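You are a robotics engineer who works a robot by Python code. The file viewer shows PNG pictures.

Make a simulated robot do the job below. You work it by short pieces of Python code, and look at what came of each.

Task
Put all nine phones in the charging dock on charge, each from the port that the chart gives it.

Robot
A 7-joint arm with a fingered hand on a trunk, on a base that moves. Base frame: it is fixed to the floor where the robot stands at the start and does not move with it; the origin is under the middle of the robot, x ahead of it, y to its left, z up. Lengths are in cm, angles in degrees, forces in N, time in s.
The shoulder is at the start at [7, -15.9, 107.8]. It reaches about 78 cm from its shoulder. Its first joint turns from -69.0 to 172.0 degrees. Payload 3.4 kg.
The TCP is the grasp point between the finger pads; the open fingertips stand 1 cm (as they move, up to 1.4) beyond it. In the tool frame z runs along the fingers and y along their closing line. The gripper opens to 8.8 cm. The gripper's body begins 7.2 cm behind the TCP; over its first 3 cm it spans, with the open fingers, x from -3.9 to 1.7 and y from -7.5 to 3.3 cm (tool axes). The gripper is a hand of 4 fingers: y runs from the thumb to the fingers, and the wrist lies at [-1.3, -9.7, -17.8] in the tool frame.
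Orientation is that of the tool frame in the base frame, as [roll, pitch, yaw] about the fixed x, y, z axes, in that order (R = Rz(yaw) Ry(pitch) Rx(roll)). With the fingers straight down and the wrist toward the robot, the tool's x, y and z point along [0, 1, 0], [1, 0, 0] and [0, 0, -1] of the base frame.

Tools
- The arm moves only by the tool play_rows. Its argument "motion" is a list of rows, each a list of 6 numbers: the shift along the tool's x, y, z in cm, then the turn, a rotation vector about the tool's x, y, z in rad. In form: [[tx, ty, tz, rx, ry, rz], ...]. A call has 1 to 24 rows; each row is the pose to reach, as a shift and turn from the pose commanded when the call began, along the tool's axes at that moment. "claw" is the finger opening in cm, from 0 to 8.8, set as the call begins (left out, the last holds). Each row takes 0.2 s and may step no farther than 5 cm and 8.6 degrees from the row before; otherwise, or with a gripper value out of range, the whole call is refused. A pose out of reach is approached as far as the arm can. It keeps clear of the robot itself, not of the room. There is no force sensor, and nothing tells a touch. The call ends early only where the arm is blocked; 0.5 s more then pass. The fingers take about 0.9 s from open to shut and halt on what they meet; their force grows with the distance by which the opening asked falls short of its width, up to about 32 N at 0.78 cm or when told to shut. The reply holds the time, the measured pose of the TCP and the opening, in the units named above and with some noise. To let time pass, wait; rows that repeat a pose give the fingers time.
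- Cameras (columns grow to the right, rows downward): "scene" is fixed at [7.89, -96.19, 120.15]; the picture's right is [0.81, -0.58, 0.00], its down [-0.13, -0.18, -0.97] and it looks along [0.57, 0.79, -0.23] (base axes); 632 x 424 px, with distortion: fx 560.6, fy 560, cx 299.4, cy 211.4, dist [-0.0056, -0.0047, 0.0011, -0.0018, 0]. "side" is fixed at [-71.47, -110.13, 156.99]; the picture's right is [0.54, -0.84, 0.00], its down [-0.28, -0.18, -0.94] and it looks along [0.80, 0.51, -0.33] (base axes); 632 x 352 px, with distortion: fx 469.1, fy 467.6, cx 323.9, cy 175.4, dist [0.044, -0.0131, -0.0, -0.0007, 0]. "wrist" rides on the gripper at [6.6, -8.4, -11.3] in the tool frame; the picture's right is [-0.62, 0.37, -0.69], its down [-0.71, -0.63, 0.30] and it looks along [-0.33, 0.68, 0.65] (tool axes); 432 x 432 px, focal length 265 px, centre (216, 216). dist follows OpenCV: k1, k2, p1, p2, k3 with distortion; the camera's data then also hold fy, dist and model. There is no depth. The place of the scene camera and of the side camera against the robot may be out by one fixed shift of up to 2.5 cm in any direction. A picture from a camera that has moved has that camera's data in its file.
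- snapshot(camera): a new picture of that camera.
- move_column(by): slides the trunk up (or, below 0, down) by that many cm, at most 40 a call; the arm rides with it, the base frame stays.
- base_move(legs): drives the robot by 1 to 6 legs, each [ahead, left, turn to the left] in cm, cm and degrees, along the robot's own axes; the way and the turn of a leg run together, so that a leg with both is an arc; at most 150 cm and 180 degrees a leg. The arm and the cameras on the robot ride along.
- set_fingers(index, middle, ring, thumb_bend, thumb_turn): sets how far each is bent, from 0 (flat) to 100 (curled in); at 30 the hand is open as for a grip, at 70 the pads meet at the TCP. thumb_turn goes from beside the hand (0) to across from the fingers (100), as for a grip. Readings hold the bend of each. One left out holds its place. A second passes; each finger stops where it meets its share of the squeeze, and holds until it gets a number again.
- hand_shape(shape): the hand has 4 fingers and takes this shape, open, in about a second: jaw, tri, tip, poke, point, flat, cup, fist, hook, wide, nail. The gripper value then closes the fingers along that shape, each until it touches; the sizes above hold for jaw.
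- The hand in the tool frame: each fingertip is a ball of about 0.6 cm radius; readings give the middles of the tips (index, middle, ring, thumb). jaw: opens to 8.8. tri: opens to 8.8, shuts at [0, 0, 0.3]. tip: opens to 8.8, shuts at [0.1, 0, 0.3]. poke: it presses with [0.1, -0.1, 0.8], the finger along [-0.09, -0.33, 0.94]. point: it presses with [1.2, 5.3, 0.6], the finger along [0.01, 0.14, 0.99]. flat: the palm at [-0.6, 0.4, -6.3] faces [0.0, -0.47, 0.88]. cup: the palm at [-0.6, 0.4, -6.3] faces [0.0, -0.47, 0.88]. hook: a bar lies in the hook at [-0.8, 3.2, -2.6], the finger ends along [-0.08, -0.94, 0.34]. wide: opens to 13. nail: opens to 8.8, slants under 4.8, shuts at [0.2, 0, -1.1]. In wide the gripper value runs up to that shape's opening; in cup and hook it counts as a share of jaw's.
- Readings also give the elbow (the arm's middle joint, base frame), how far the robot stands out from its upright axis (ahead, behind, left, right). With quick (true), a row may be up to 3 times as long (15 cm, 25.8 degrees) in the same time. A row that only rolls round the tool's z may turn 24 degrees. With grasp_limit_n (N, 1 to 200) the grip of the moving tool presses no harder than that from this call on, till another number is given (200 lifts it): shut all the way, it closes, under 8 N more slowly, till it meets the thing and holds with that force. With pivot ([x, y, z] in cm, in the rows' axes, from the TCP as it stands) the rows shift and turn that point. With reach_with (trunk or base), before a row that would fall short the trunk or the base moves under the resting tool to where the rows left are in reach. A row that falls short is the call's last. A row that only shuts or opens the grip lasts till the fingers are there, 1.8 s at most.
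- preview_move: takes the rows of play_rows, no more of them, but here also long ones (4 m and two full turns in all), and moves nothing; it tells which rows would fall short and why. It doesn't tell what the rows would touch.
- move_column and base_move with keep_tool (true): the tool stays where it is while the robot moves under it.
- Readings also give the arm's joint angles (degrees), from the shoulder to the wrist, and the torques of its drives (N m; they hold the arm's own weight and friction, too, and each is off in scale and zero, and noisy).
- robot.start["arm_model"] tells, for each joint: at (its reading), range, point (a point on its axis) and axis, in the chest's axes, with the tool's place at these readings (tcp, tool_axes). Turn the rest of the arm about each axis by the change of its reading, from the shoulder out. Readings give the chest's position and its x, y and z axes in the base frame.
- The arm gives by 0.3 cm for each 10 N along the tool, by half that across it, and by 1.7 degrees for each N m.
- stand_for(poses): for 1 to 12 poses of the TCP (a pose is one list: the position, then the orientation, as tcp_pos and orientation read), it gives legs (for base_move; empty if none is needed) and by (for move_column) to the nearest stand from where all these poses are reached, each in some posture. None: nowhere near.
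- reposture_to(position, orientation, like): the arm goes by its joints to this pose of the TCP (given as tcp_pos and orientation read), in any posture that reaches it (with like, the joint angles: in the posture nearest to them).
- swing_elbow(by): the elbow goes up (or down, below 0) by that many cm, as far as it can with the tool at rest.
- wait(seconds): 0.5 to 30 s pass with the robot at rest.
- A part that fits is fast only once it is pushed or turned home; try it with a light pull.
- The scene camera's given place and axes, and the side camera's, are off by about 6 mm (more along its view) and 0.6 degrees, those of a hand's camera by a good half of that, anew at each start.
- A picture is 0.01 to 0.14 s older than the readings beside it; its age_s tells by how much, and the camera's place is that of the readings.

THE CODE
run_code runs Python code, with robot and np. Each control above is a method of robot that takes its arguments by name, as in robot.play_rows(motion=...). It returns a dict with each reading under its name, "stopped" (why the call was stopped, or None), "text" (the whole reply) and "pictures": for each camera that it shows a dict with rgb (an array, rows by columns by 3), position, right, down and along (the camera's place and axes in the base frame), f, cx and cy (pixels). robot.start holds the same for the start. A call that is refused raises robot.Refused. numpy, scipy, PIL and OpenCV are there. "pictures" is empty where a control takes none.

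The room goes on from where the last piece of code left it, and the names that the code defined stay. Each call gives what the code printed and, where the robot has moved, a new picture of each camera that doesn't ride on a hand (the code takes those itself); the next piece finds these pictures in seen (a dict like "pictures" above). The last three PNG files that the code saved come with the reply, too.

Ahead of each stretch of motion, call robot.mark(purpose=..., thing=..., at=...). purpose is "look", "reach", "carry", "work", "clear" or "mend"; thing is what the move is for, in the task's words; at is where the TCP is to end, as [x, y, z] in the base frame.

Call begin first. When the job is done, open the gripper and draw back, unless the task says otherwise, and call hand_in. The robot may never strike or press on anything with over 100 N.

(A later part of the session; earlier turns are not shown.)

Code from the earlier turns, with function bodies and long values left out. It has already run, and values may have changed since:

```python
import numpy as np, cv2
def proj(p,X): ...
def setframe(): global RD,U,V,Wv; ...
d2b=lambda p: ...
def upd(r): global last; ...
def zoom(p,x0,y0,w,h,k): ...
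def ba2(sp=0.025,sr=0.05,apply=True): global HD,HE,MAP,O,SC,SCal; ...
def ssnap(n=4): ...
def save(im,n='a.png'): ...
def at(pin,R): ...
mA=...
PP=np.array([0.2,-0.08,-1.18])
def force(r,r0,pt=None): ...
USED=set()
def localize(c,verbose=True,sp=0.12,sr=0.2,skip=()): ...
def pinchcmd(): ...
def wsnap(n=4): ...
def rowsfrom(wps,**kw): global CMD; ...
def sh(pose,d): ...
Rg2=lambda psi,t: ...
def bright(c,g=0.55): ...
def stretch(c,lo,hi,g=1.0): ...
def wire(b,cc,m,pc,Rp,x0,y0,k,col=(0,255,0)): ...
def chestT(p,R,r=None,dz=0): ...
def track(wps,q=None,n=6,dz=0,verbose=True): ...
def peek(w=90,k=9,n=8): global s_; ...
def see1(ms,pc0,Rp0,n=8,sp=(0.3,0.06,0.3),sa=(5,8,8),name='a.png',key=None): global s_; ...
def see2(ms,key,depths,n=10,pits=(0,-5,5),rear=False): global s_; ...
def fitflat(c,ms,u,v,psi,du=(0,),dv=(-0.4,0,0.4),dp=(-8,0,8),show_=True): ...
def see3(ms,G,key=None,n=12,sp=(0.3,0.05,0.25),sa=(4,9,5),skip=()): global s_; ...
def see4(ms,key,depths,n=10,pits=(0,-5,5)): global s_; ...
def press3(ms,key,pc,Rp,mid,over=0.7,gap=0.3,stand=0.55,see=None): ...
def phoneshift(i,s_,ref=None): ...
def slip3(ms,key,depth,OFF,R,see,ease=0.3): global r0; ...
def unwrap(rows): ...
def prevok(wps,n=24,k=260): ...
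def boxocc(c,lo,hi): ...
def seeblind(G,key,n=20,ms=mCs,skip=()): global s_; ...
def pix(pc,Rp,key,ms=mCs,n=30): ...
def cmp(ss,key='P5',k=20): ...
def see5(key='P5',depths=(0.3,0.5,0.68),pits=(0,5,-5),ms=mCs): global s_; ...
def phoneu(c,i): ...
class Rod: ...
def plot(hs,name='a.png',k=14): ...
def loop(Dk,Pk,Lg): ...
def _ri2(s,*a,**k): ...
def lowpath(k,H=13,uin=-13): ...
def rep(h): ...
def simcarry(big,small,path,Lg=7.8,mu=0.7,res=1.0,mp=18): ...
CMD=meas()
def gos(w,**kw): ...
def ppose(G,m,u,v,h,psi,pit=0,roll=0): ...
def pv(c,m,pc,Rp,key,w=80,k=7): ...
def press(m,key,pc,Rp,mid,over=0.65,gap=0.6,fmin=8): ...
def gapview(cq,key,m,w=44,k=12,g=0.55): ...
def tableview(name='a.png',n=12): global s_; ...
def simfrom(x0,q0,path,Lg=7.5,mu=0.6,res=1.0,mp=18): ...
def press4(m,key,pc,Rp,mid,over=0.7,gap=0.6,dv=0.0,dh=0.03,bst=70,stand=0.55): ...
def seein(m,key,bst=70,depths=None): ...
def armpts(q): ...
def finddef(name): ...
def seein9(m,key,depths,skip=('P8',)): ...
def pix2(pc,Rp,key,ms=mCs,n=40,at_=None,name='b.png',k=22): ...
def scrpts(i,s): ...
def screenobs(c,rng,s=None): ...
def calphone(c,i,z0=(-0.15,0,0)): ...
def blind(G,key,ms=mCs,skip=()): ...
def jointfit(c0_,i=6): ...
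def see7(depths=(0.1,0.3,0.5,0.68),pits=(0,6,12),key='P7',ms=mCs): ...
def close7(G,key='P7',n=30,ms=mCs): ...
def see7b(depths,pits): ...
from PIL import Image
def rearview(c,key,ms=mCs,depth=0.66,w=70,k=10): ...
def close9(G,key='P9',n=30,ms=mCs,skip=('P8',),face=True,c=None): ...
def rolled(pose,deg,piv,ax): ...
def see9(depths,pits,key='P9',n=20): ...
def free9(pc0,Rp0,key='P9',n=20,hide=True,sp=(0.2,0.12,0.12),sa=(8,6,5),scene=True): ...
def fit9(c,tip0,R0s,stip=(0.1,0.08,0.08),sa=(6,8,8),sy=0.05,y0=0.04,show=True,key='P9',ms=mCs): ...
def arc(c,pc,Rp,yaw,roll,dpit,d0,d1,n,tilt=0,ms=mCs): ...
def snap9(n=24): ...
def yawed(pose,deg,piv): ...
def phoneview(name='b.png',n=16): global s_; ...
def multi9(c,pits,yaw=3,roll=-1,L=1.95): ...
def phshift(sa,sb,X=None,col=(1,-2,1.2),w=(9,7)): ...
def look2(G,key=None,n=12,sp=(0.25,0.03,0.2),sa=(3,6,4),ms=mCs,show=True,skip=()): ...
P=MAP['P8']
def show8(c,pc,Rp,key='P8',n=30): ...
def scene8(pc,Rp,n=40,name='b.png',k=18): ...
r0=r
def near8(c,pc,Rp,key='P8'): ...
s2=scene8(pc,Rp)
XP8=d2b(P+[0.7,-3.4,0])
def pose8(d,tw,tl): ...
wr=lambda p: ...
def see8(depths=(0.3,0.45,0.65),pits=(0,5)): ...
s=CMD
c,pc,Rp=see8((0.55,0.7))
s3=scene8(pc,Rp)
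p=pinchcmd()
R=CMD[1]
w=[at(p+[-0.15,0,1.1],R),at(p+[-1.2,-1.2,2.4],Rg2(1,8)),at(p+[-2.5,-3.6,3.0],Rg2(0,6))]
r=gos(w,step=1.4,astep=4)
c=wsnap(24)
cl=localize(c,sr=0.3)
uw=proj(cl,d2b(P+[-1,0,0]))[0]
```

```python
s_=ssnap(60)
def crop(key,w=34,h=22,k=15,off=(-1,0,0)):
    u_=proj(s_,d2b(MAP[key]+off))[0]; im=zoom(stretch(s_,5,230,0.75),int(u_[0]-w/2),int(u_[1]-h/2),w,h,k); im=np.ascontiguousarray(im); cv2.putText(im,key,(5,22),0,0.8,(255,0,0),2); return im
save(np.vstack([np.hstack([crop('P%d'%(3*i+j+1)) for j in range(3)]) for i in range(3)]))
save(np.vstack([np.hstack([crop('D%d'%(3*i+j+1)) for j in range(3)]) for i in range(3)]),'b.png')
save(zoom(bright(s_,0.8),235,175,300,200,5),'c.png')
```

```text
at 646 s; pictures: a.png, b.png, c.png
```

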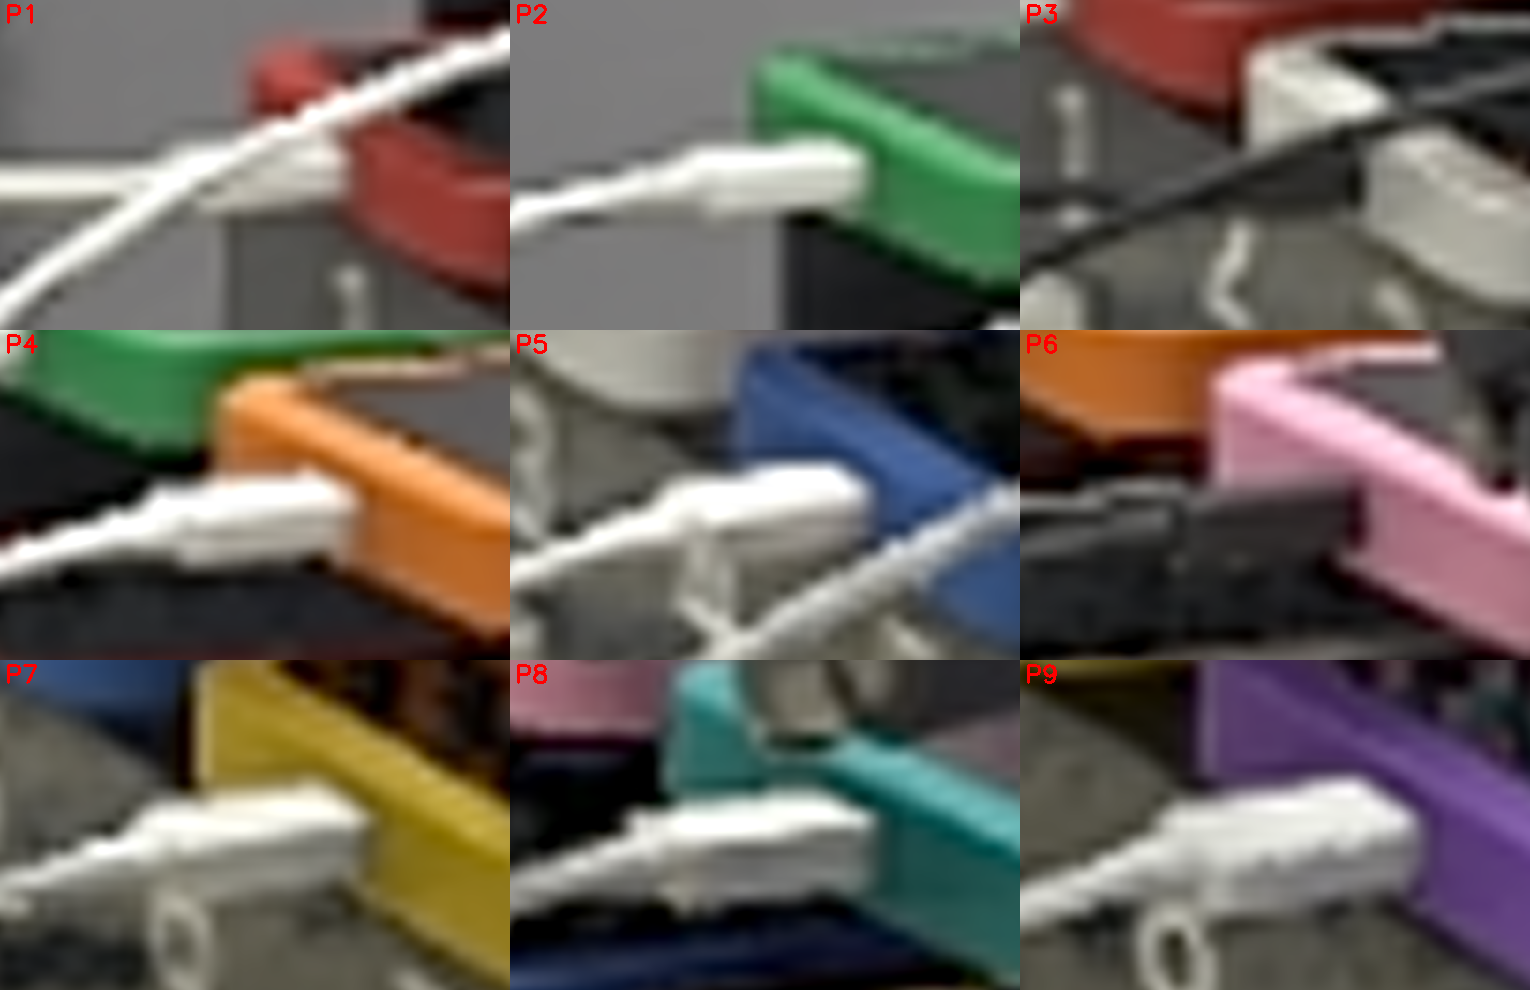

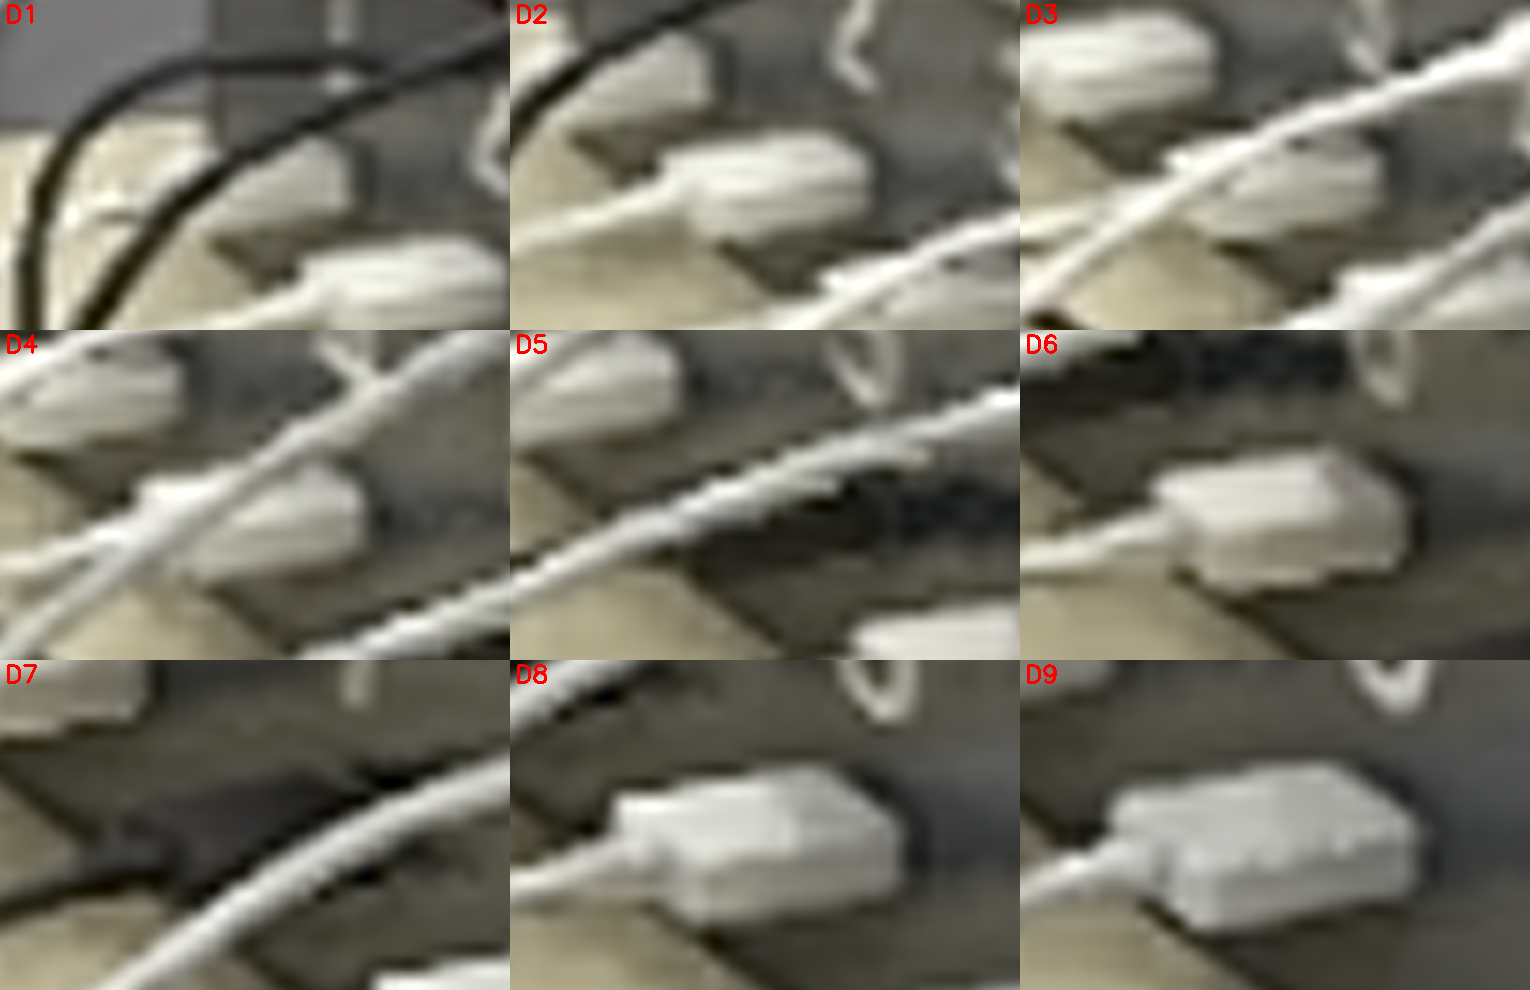

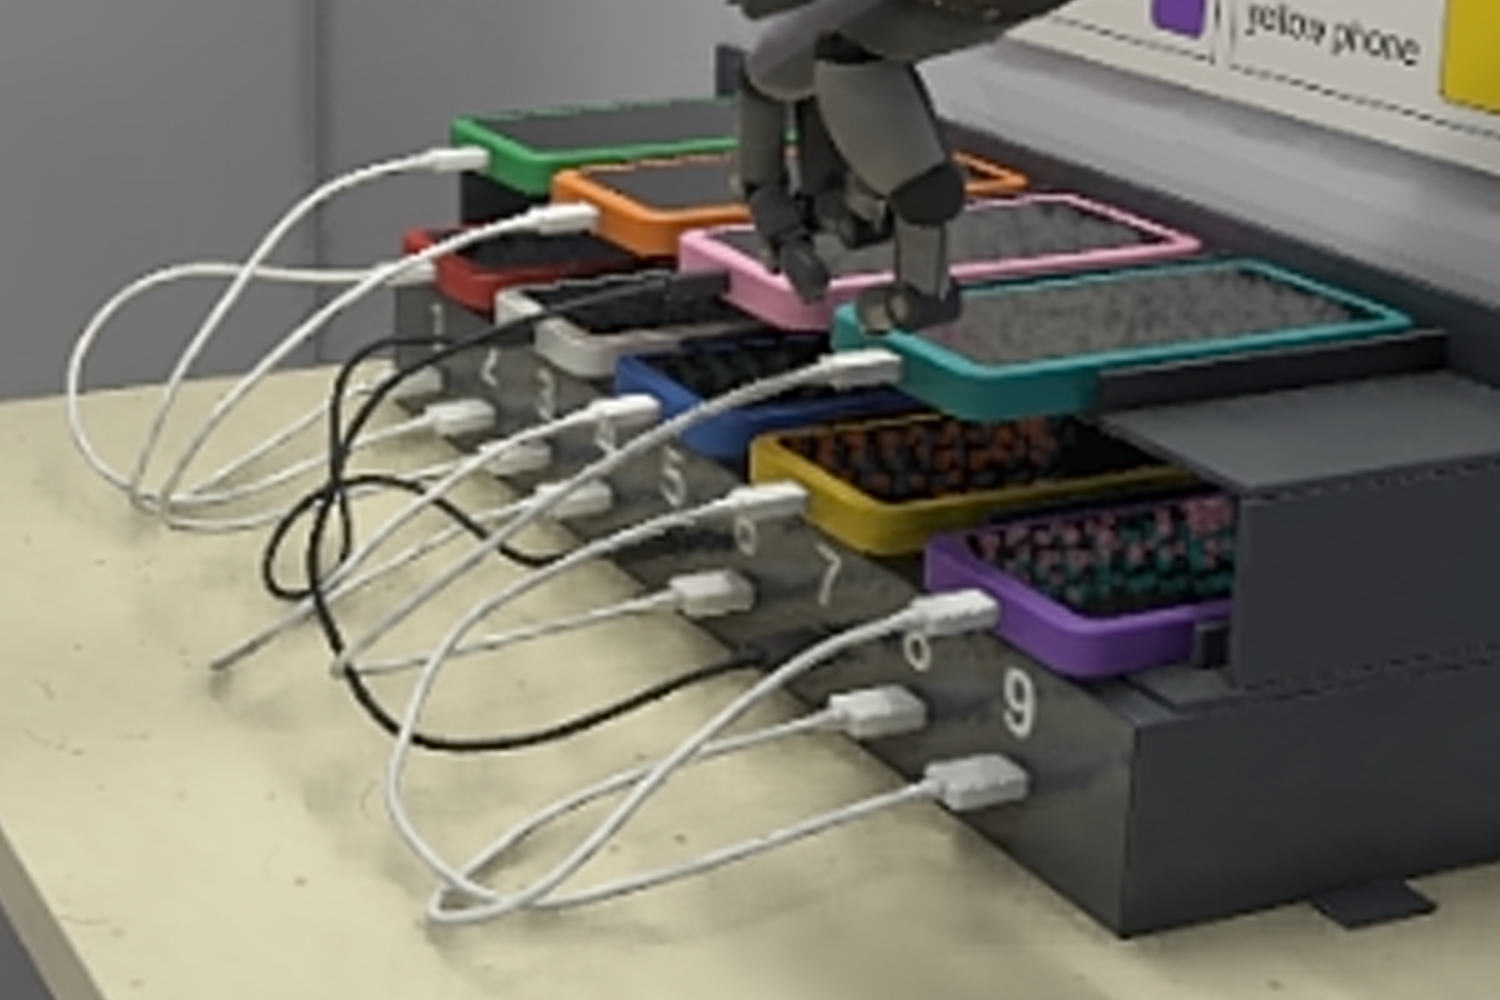

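```python
p=pinchcmd()
w=[at(p+[-3,0,3.2],Rg2(-3,6)),at([-21,-17,24],Rg2(-18,4))]
print(prevok(w))
robot.mark(purpose='clear',thing='charging dock',at=w[-1][0].tolist())
r=gos(w,claw=8.8,step=3.2)
c=wsnap(24); s_=ssnap(40)
save(np.array(Image.fromarray(bright(c,0.85)['rgb'] if isinstance(bright(c,0.85),dict) else c['rgb']).resize((1296,1296),Image.LANCZOS)))
save(zoom(bright(s_,0.85),235,0,345,380,4),'b.png')
```

```text
(6, 'every row is in reach')
rows 6 t 648.9 tcp [-20.47 -16.85  22.97] err [0.24 0.17 0.13] ang 0.19 open 8.0 q [158, 59, 18, 111, -34, -49, -61]
at 662 s; pictures: scene, side, a.png, b.png
```

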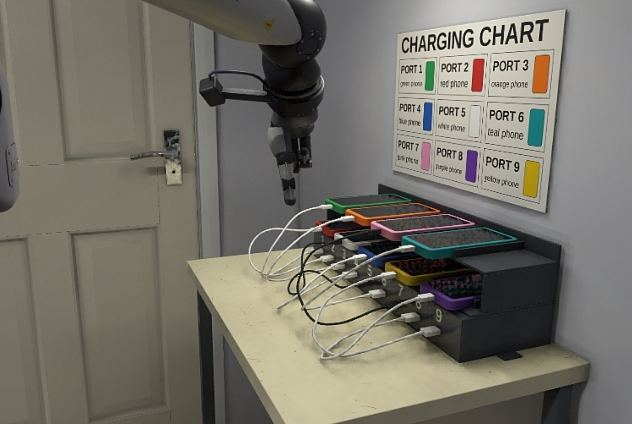

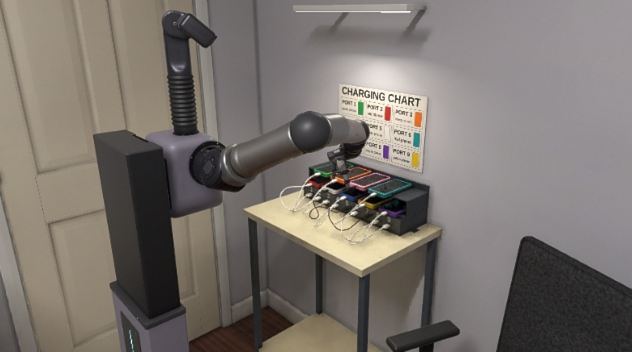

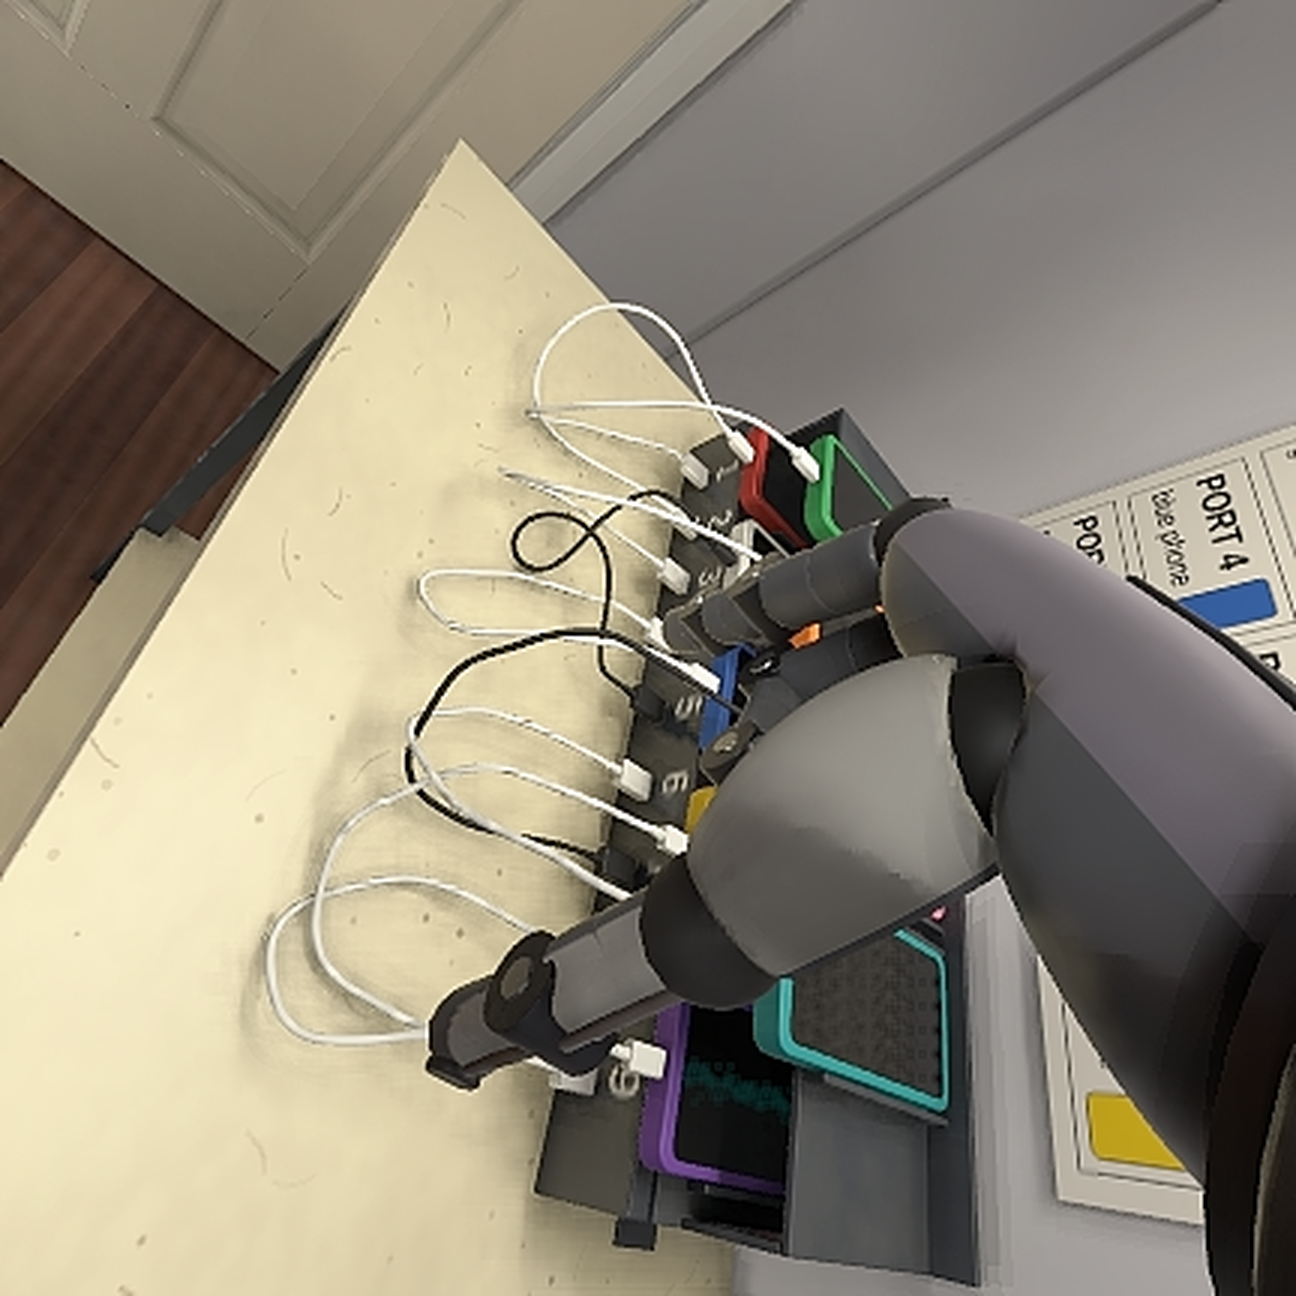

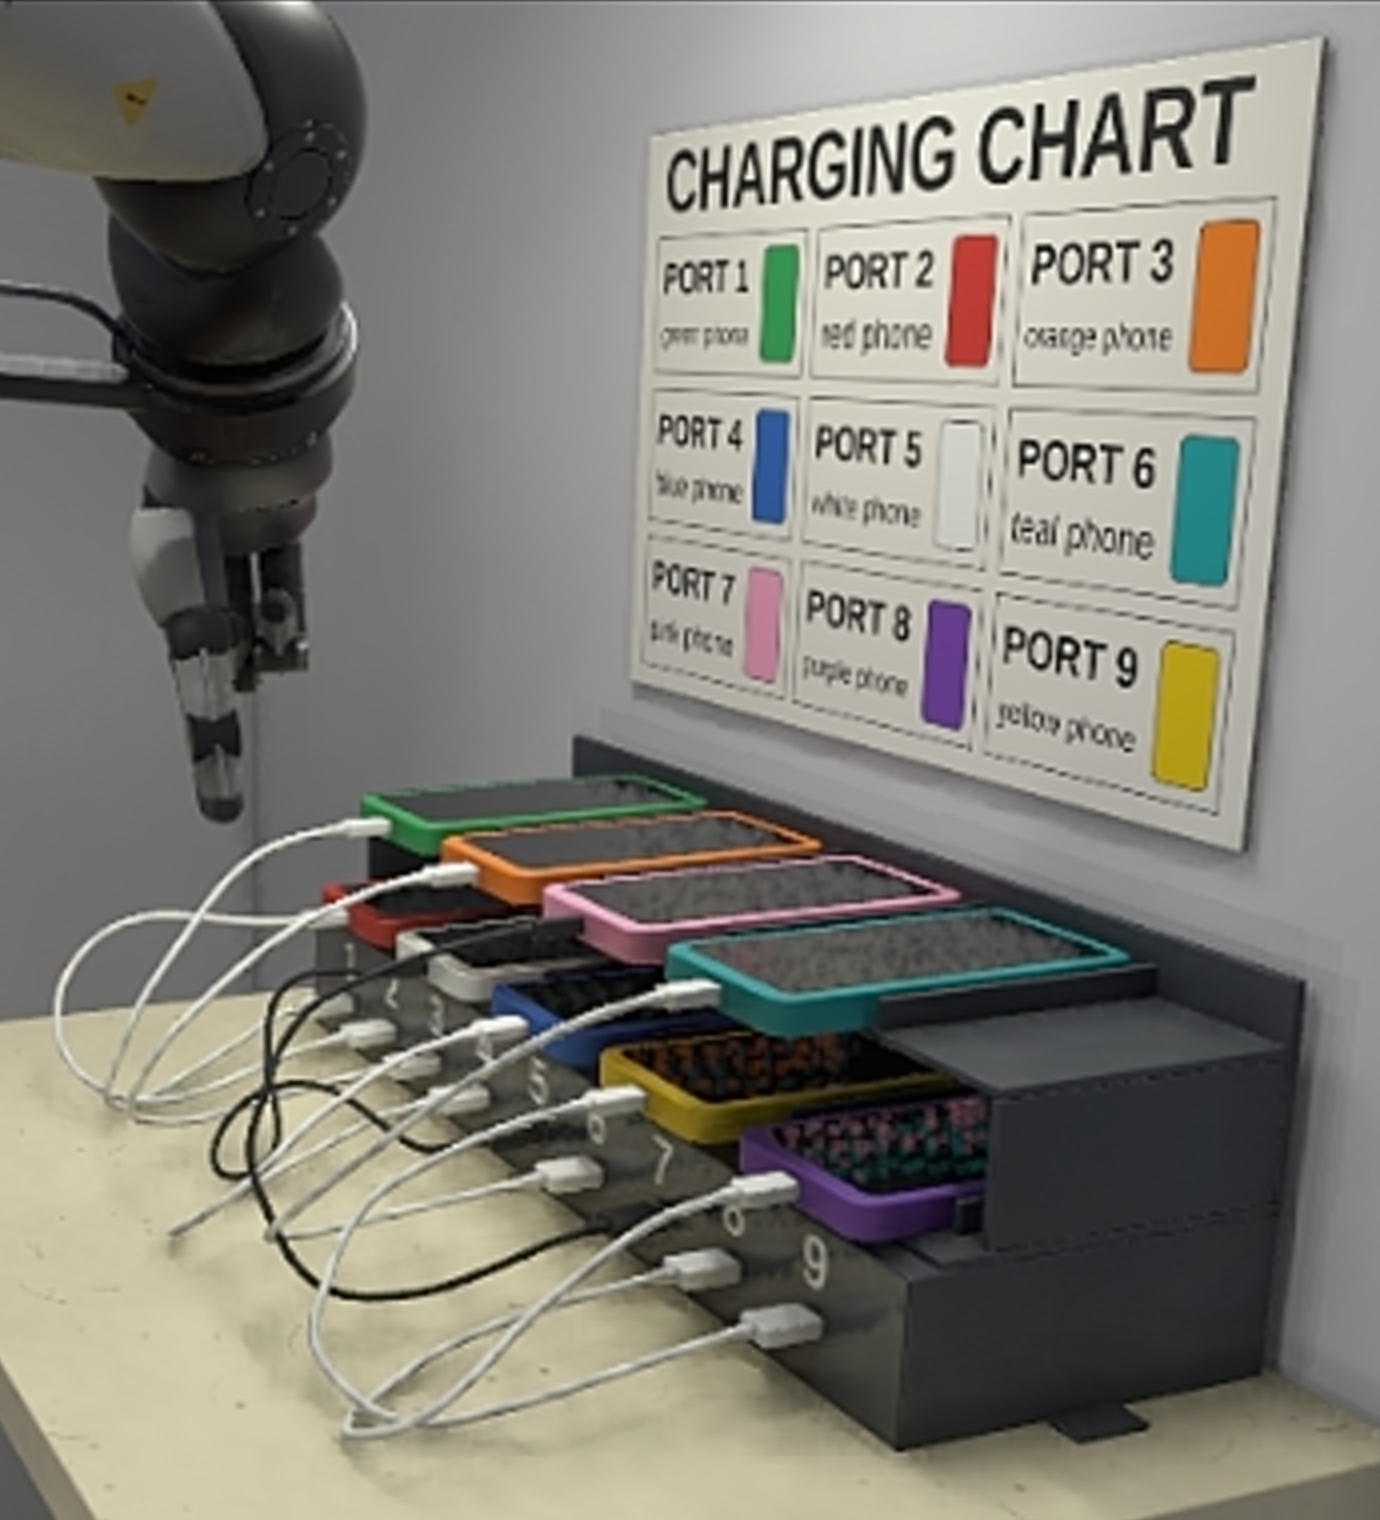

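```python
tiles=[]
for i in range(1,10):
    key='D%d'%i; X=MAP[key]; pcx=d2b(X+[0.9-mA['l']-mA['L']/2,0,0]); u_=proj(s_,d2b(X+[-1.3,0,0]))[0]; x0,y0=int(u_[0]-17),int(u_[1]-11)
    im=np.ascontiguousarray(zoom(stretch(s_,0,120 if i in (5,7) else 230,0.7),x0,y0,34,22,15)); im=wire(im,s_,mA,pcx,RD,x0,y0,15); cv2.putText(im,key,(5,22),0,0.8,(255,0,0),2); tiles.append(im)
save(np.vstack([np.hstack(tiles[3*i:3*i+3]) for i in range(3)]))
print(mA,last['opening'],last['shape'])
```

```text
{'L': np.float64(2.3182880834560278), 'W': np.float64(1.5461466716340875), 'T': np.float64(0.7912234133160068), 'r': np.float64(0.15541649389958895), 'l': np.float64(0.9520061148027785), 'w': 1.23, 't': 0.44, 'rs': 0.04, 'ch': 0.15, 'cw': 0.09} 8.0 nail
at 662 s; pictures: a.png
```

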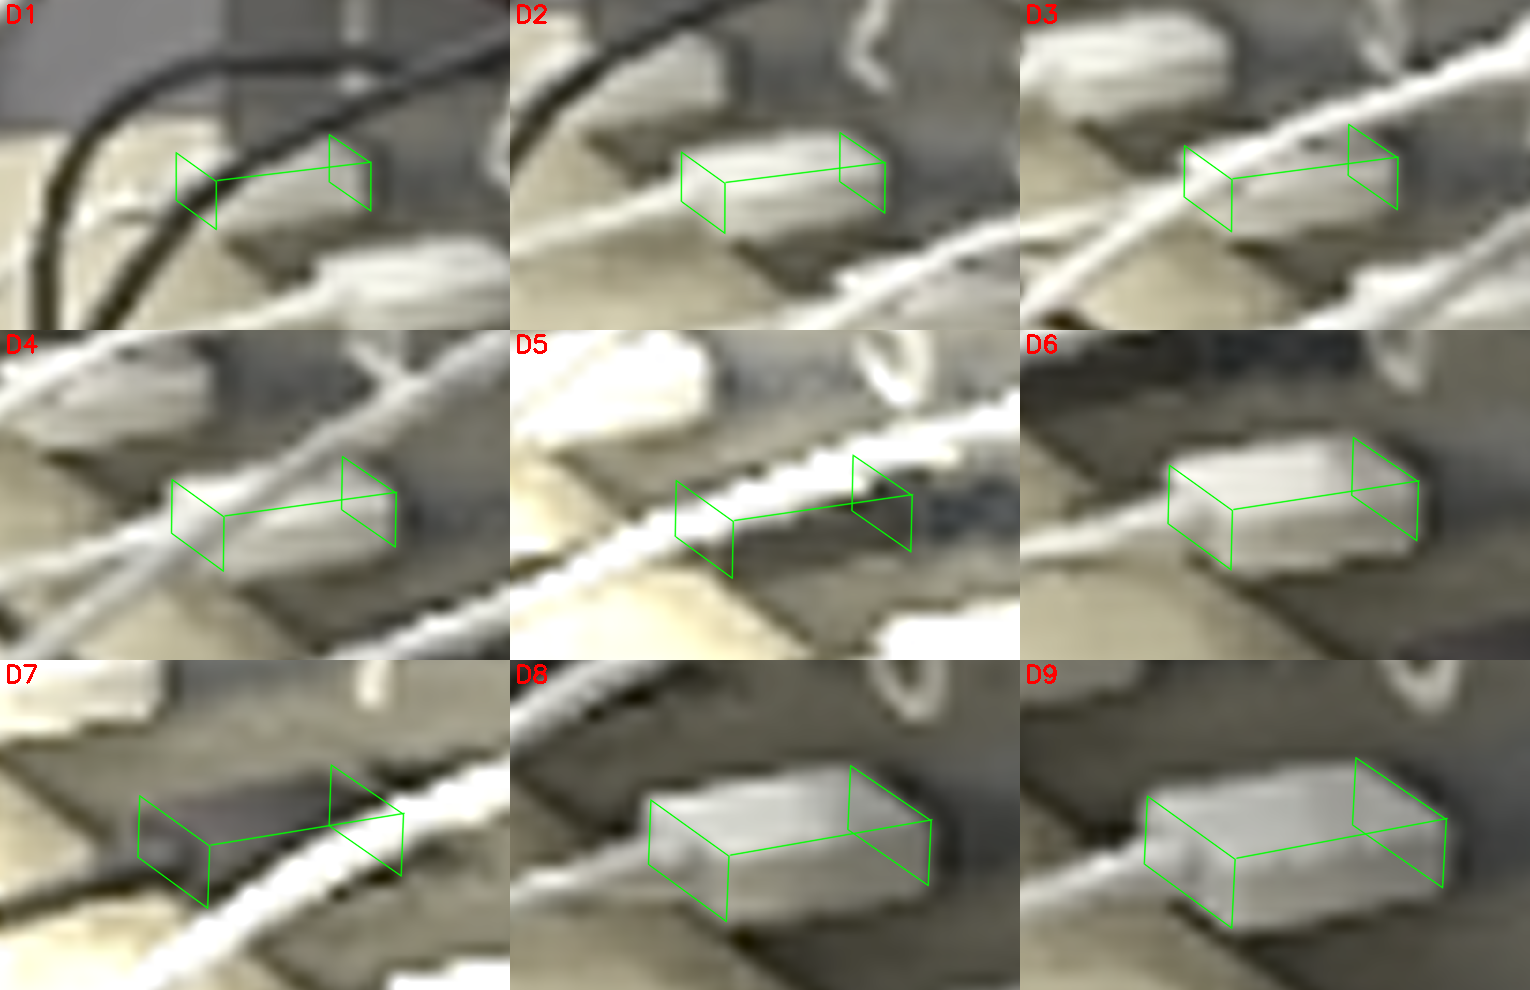

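Request:
hand_in()

```text
Handed in.
```

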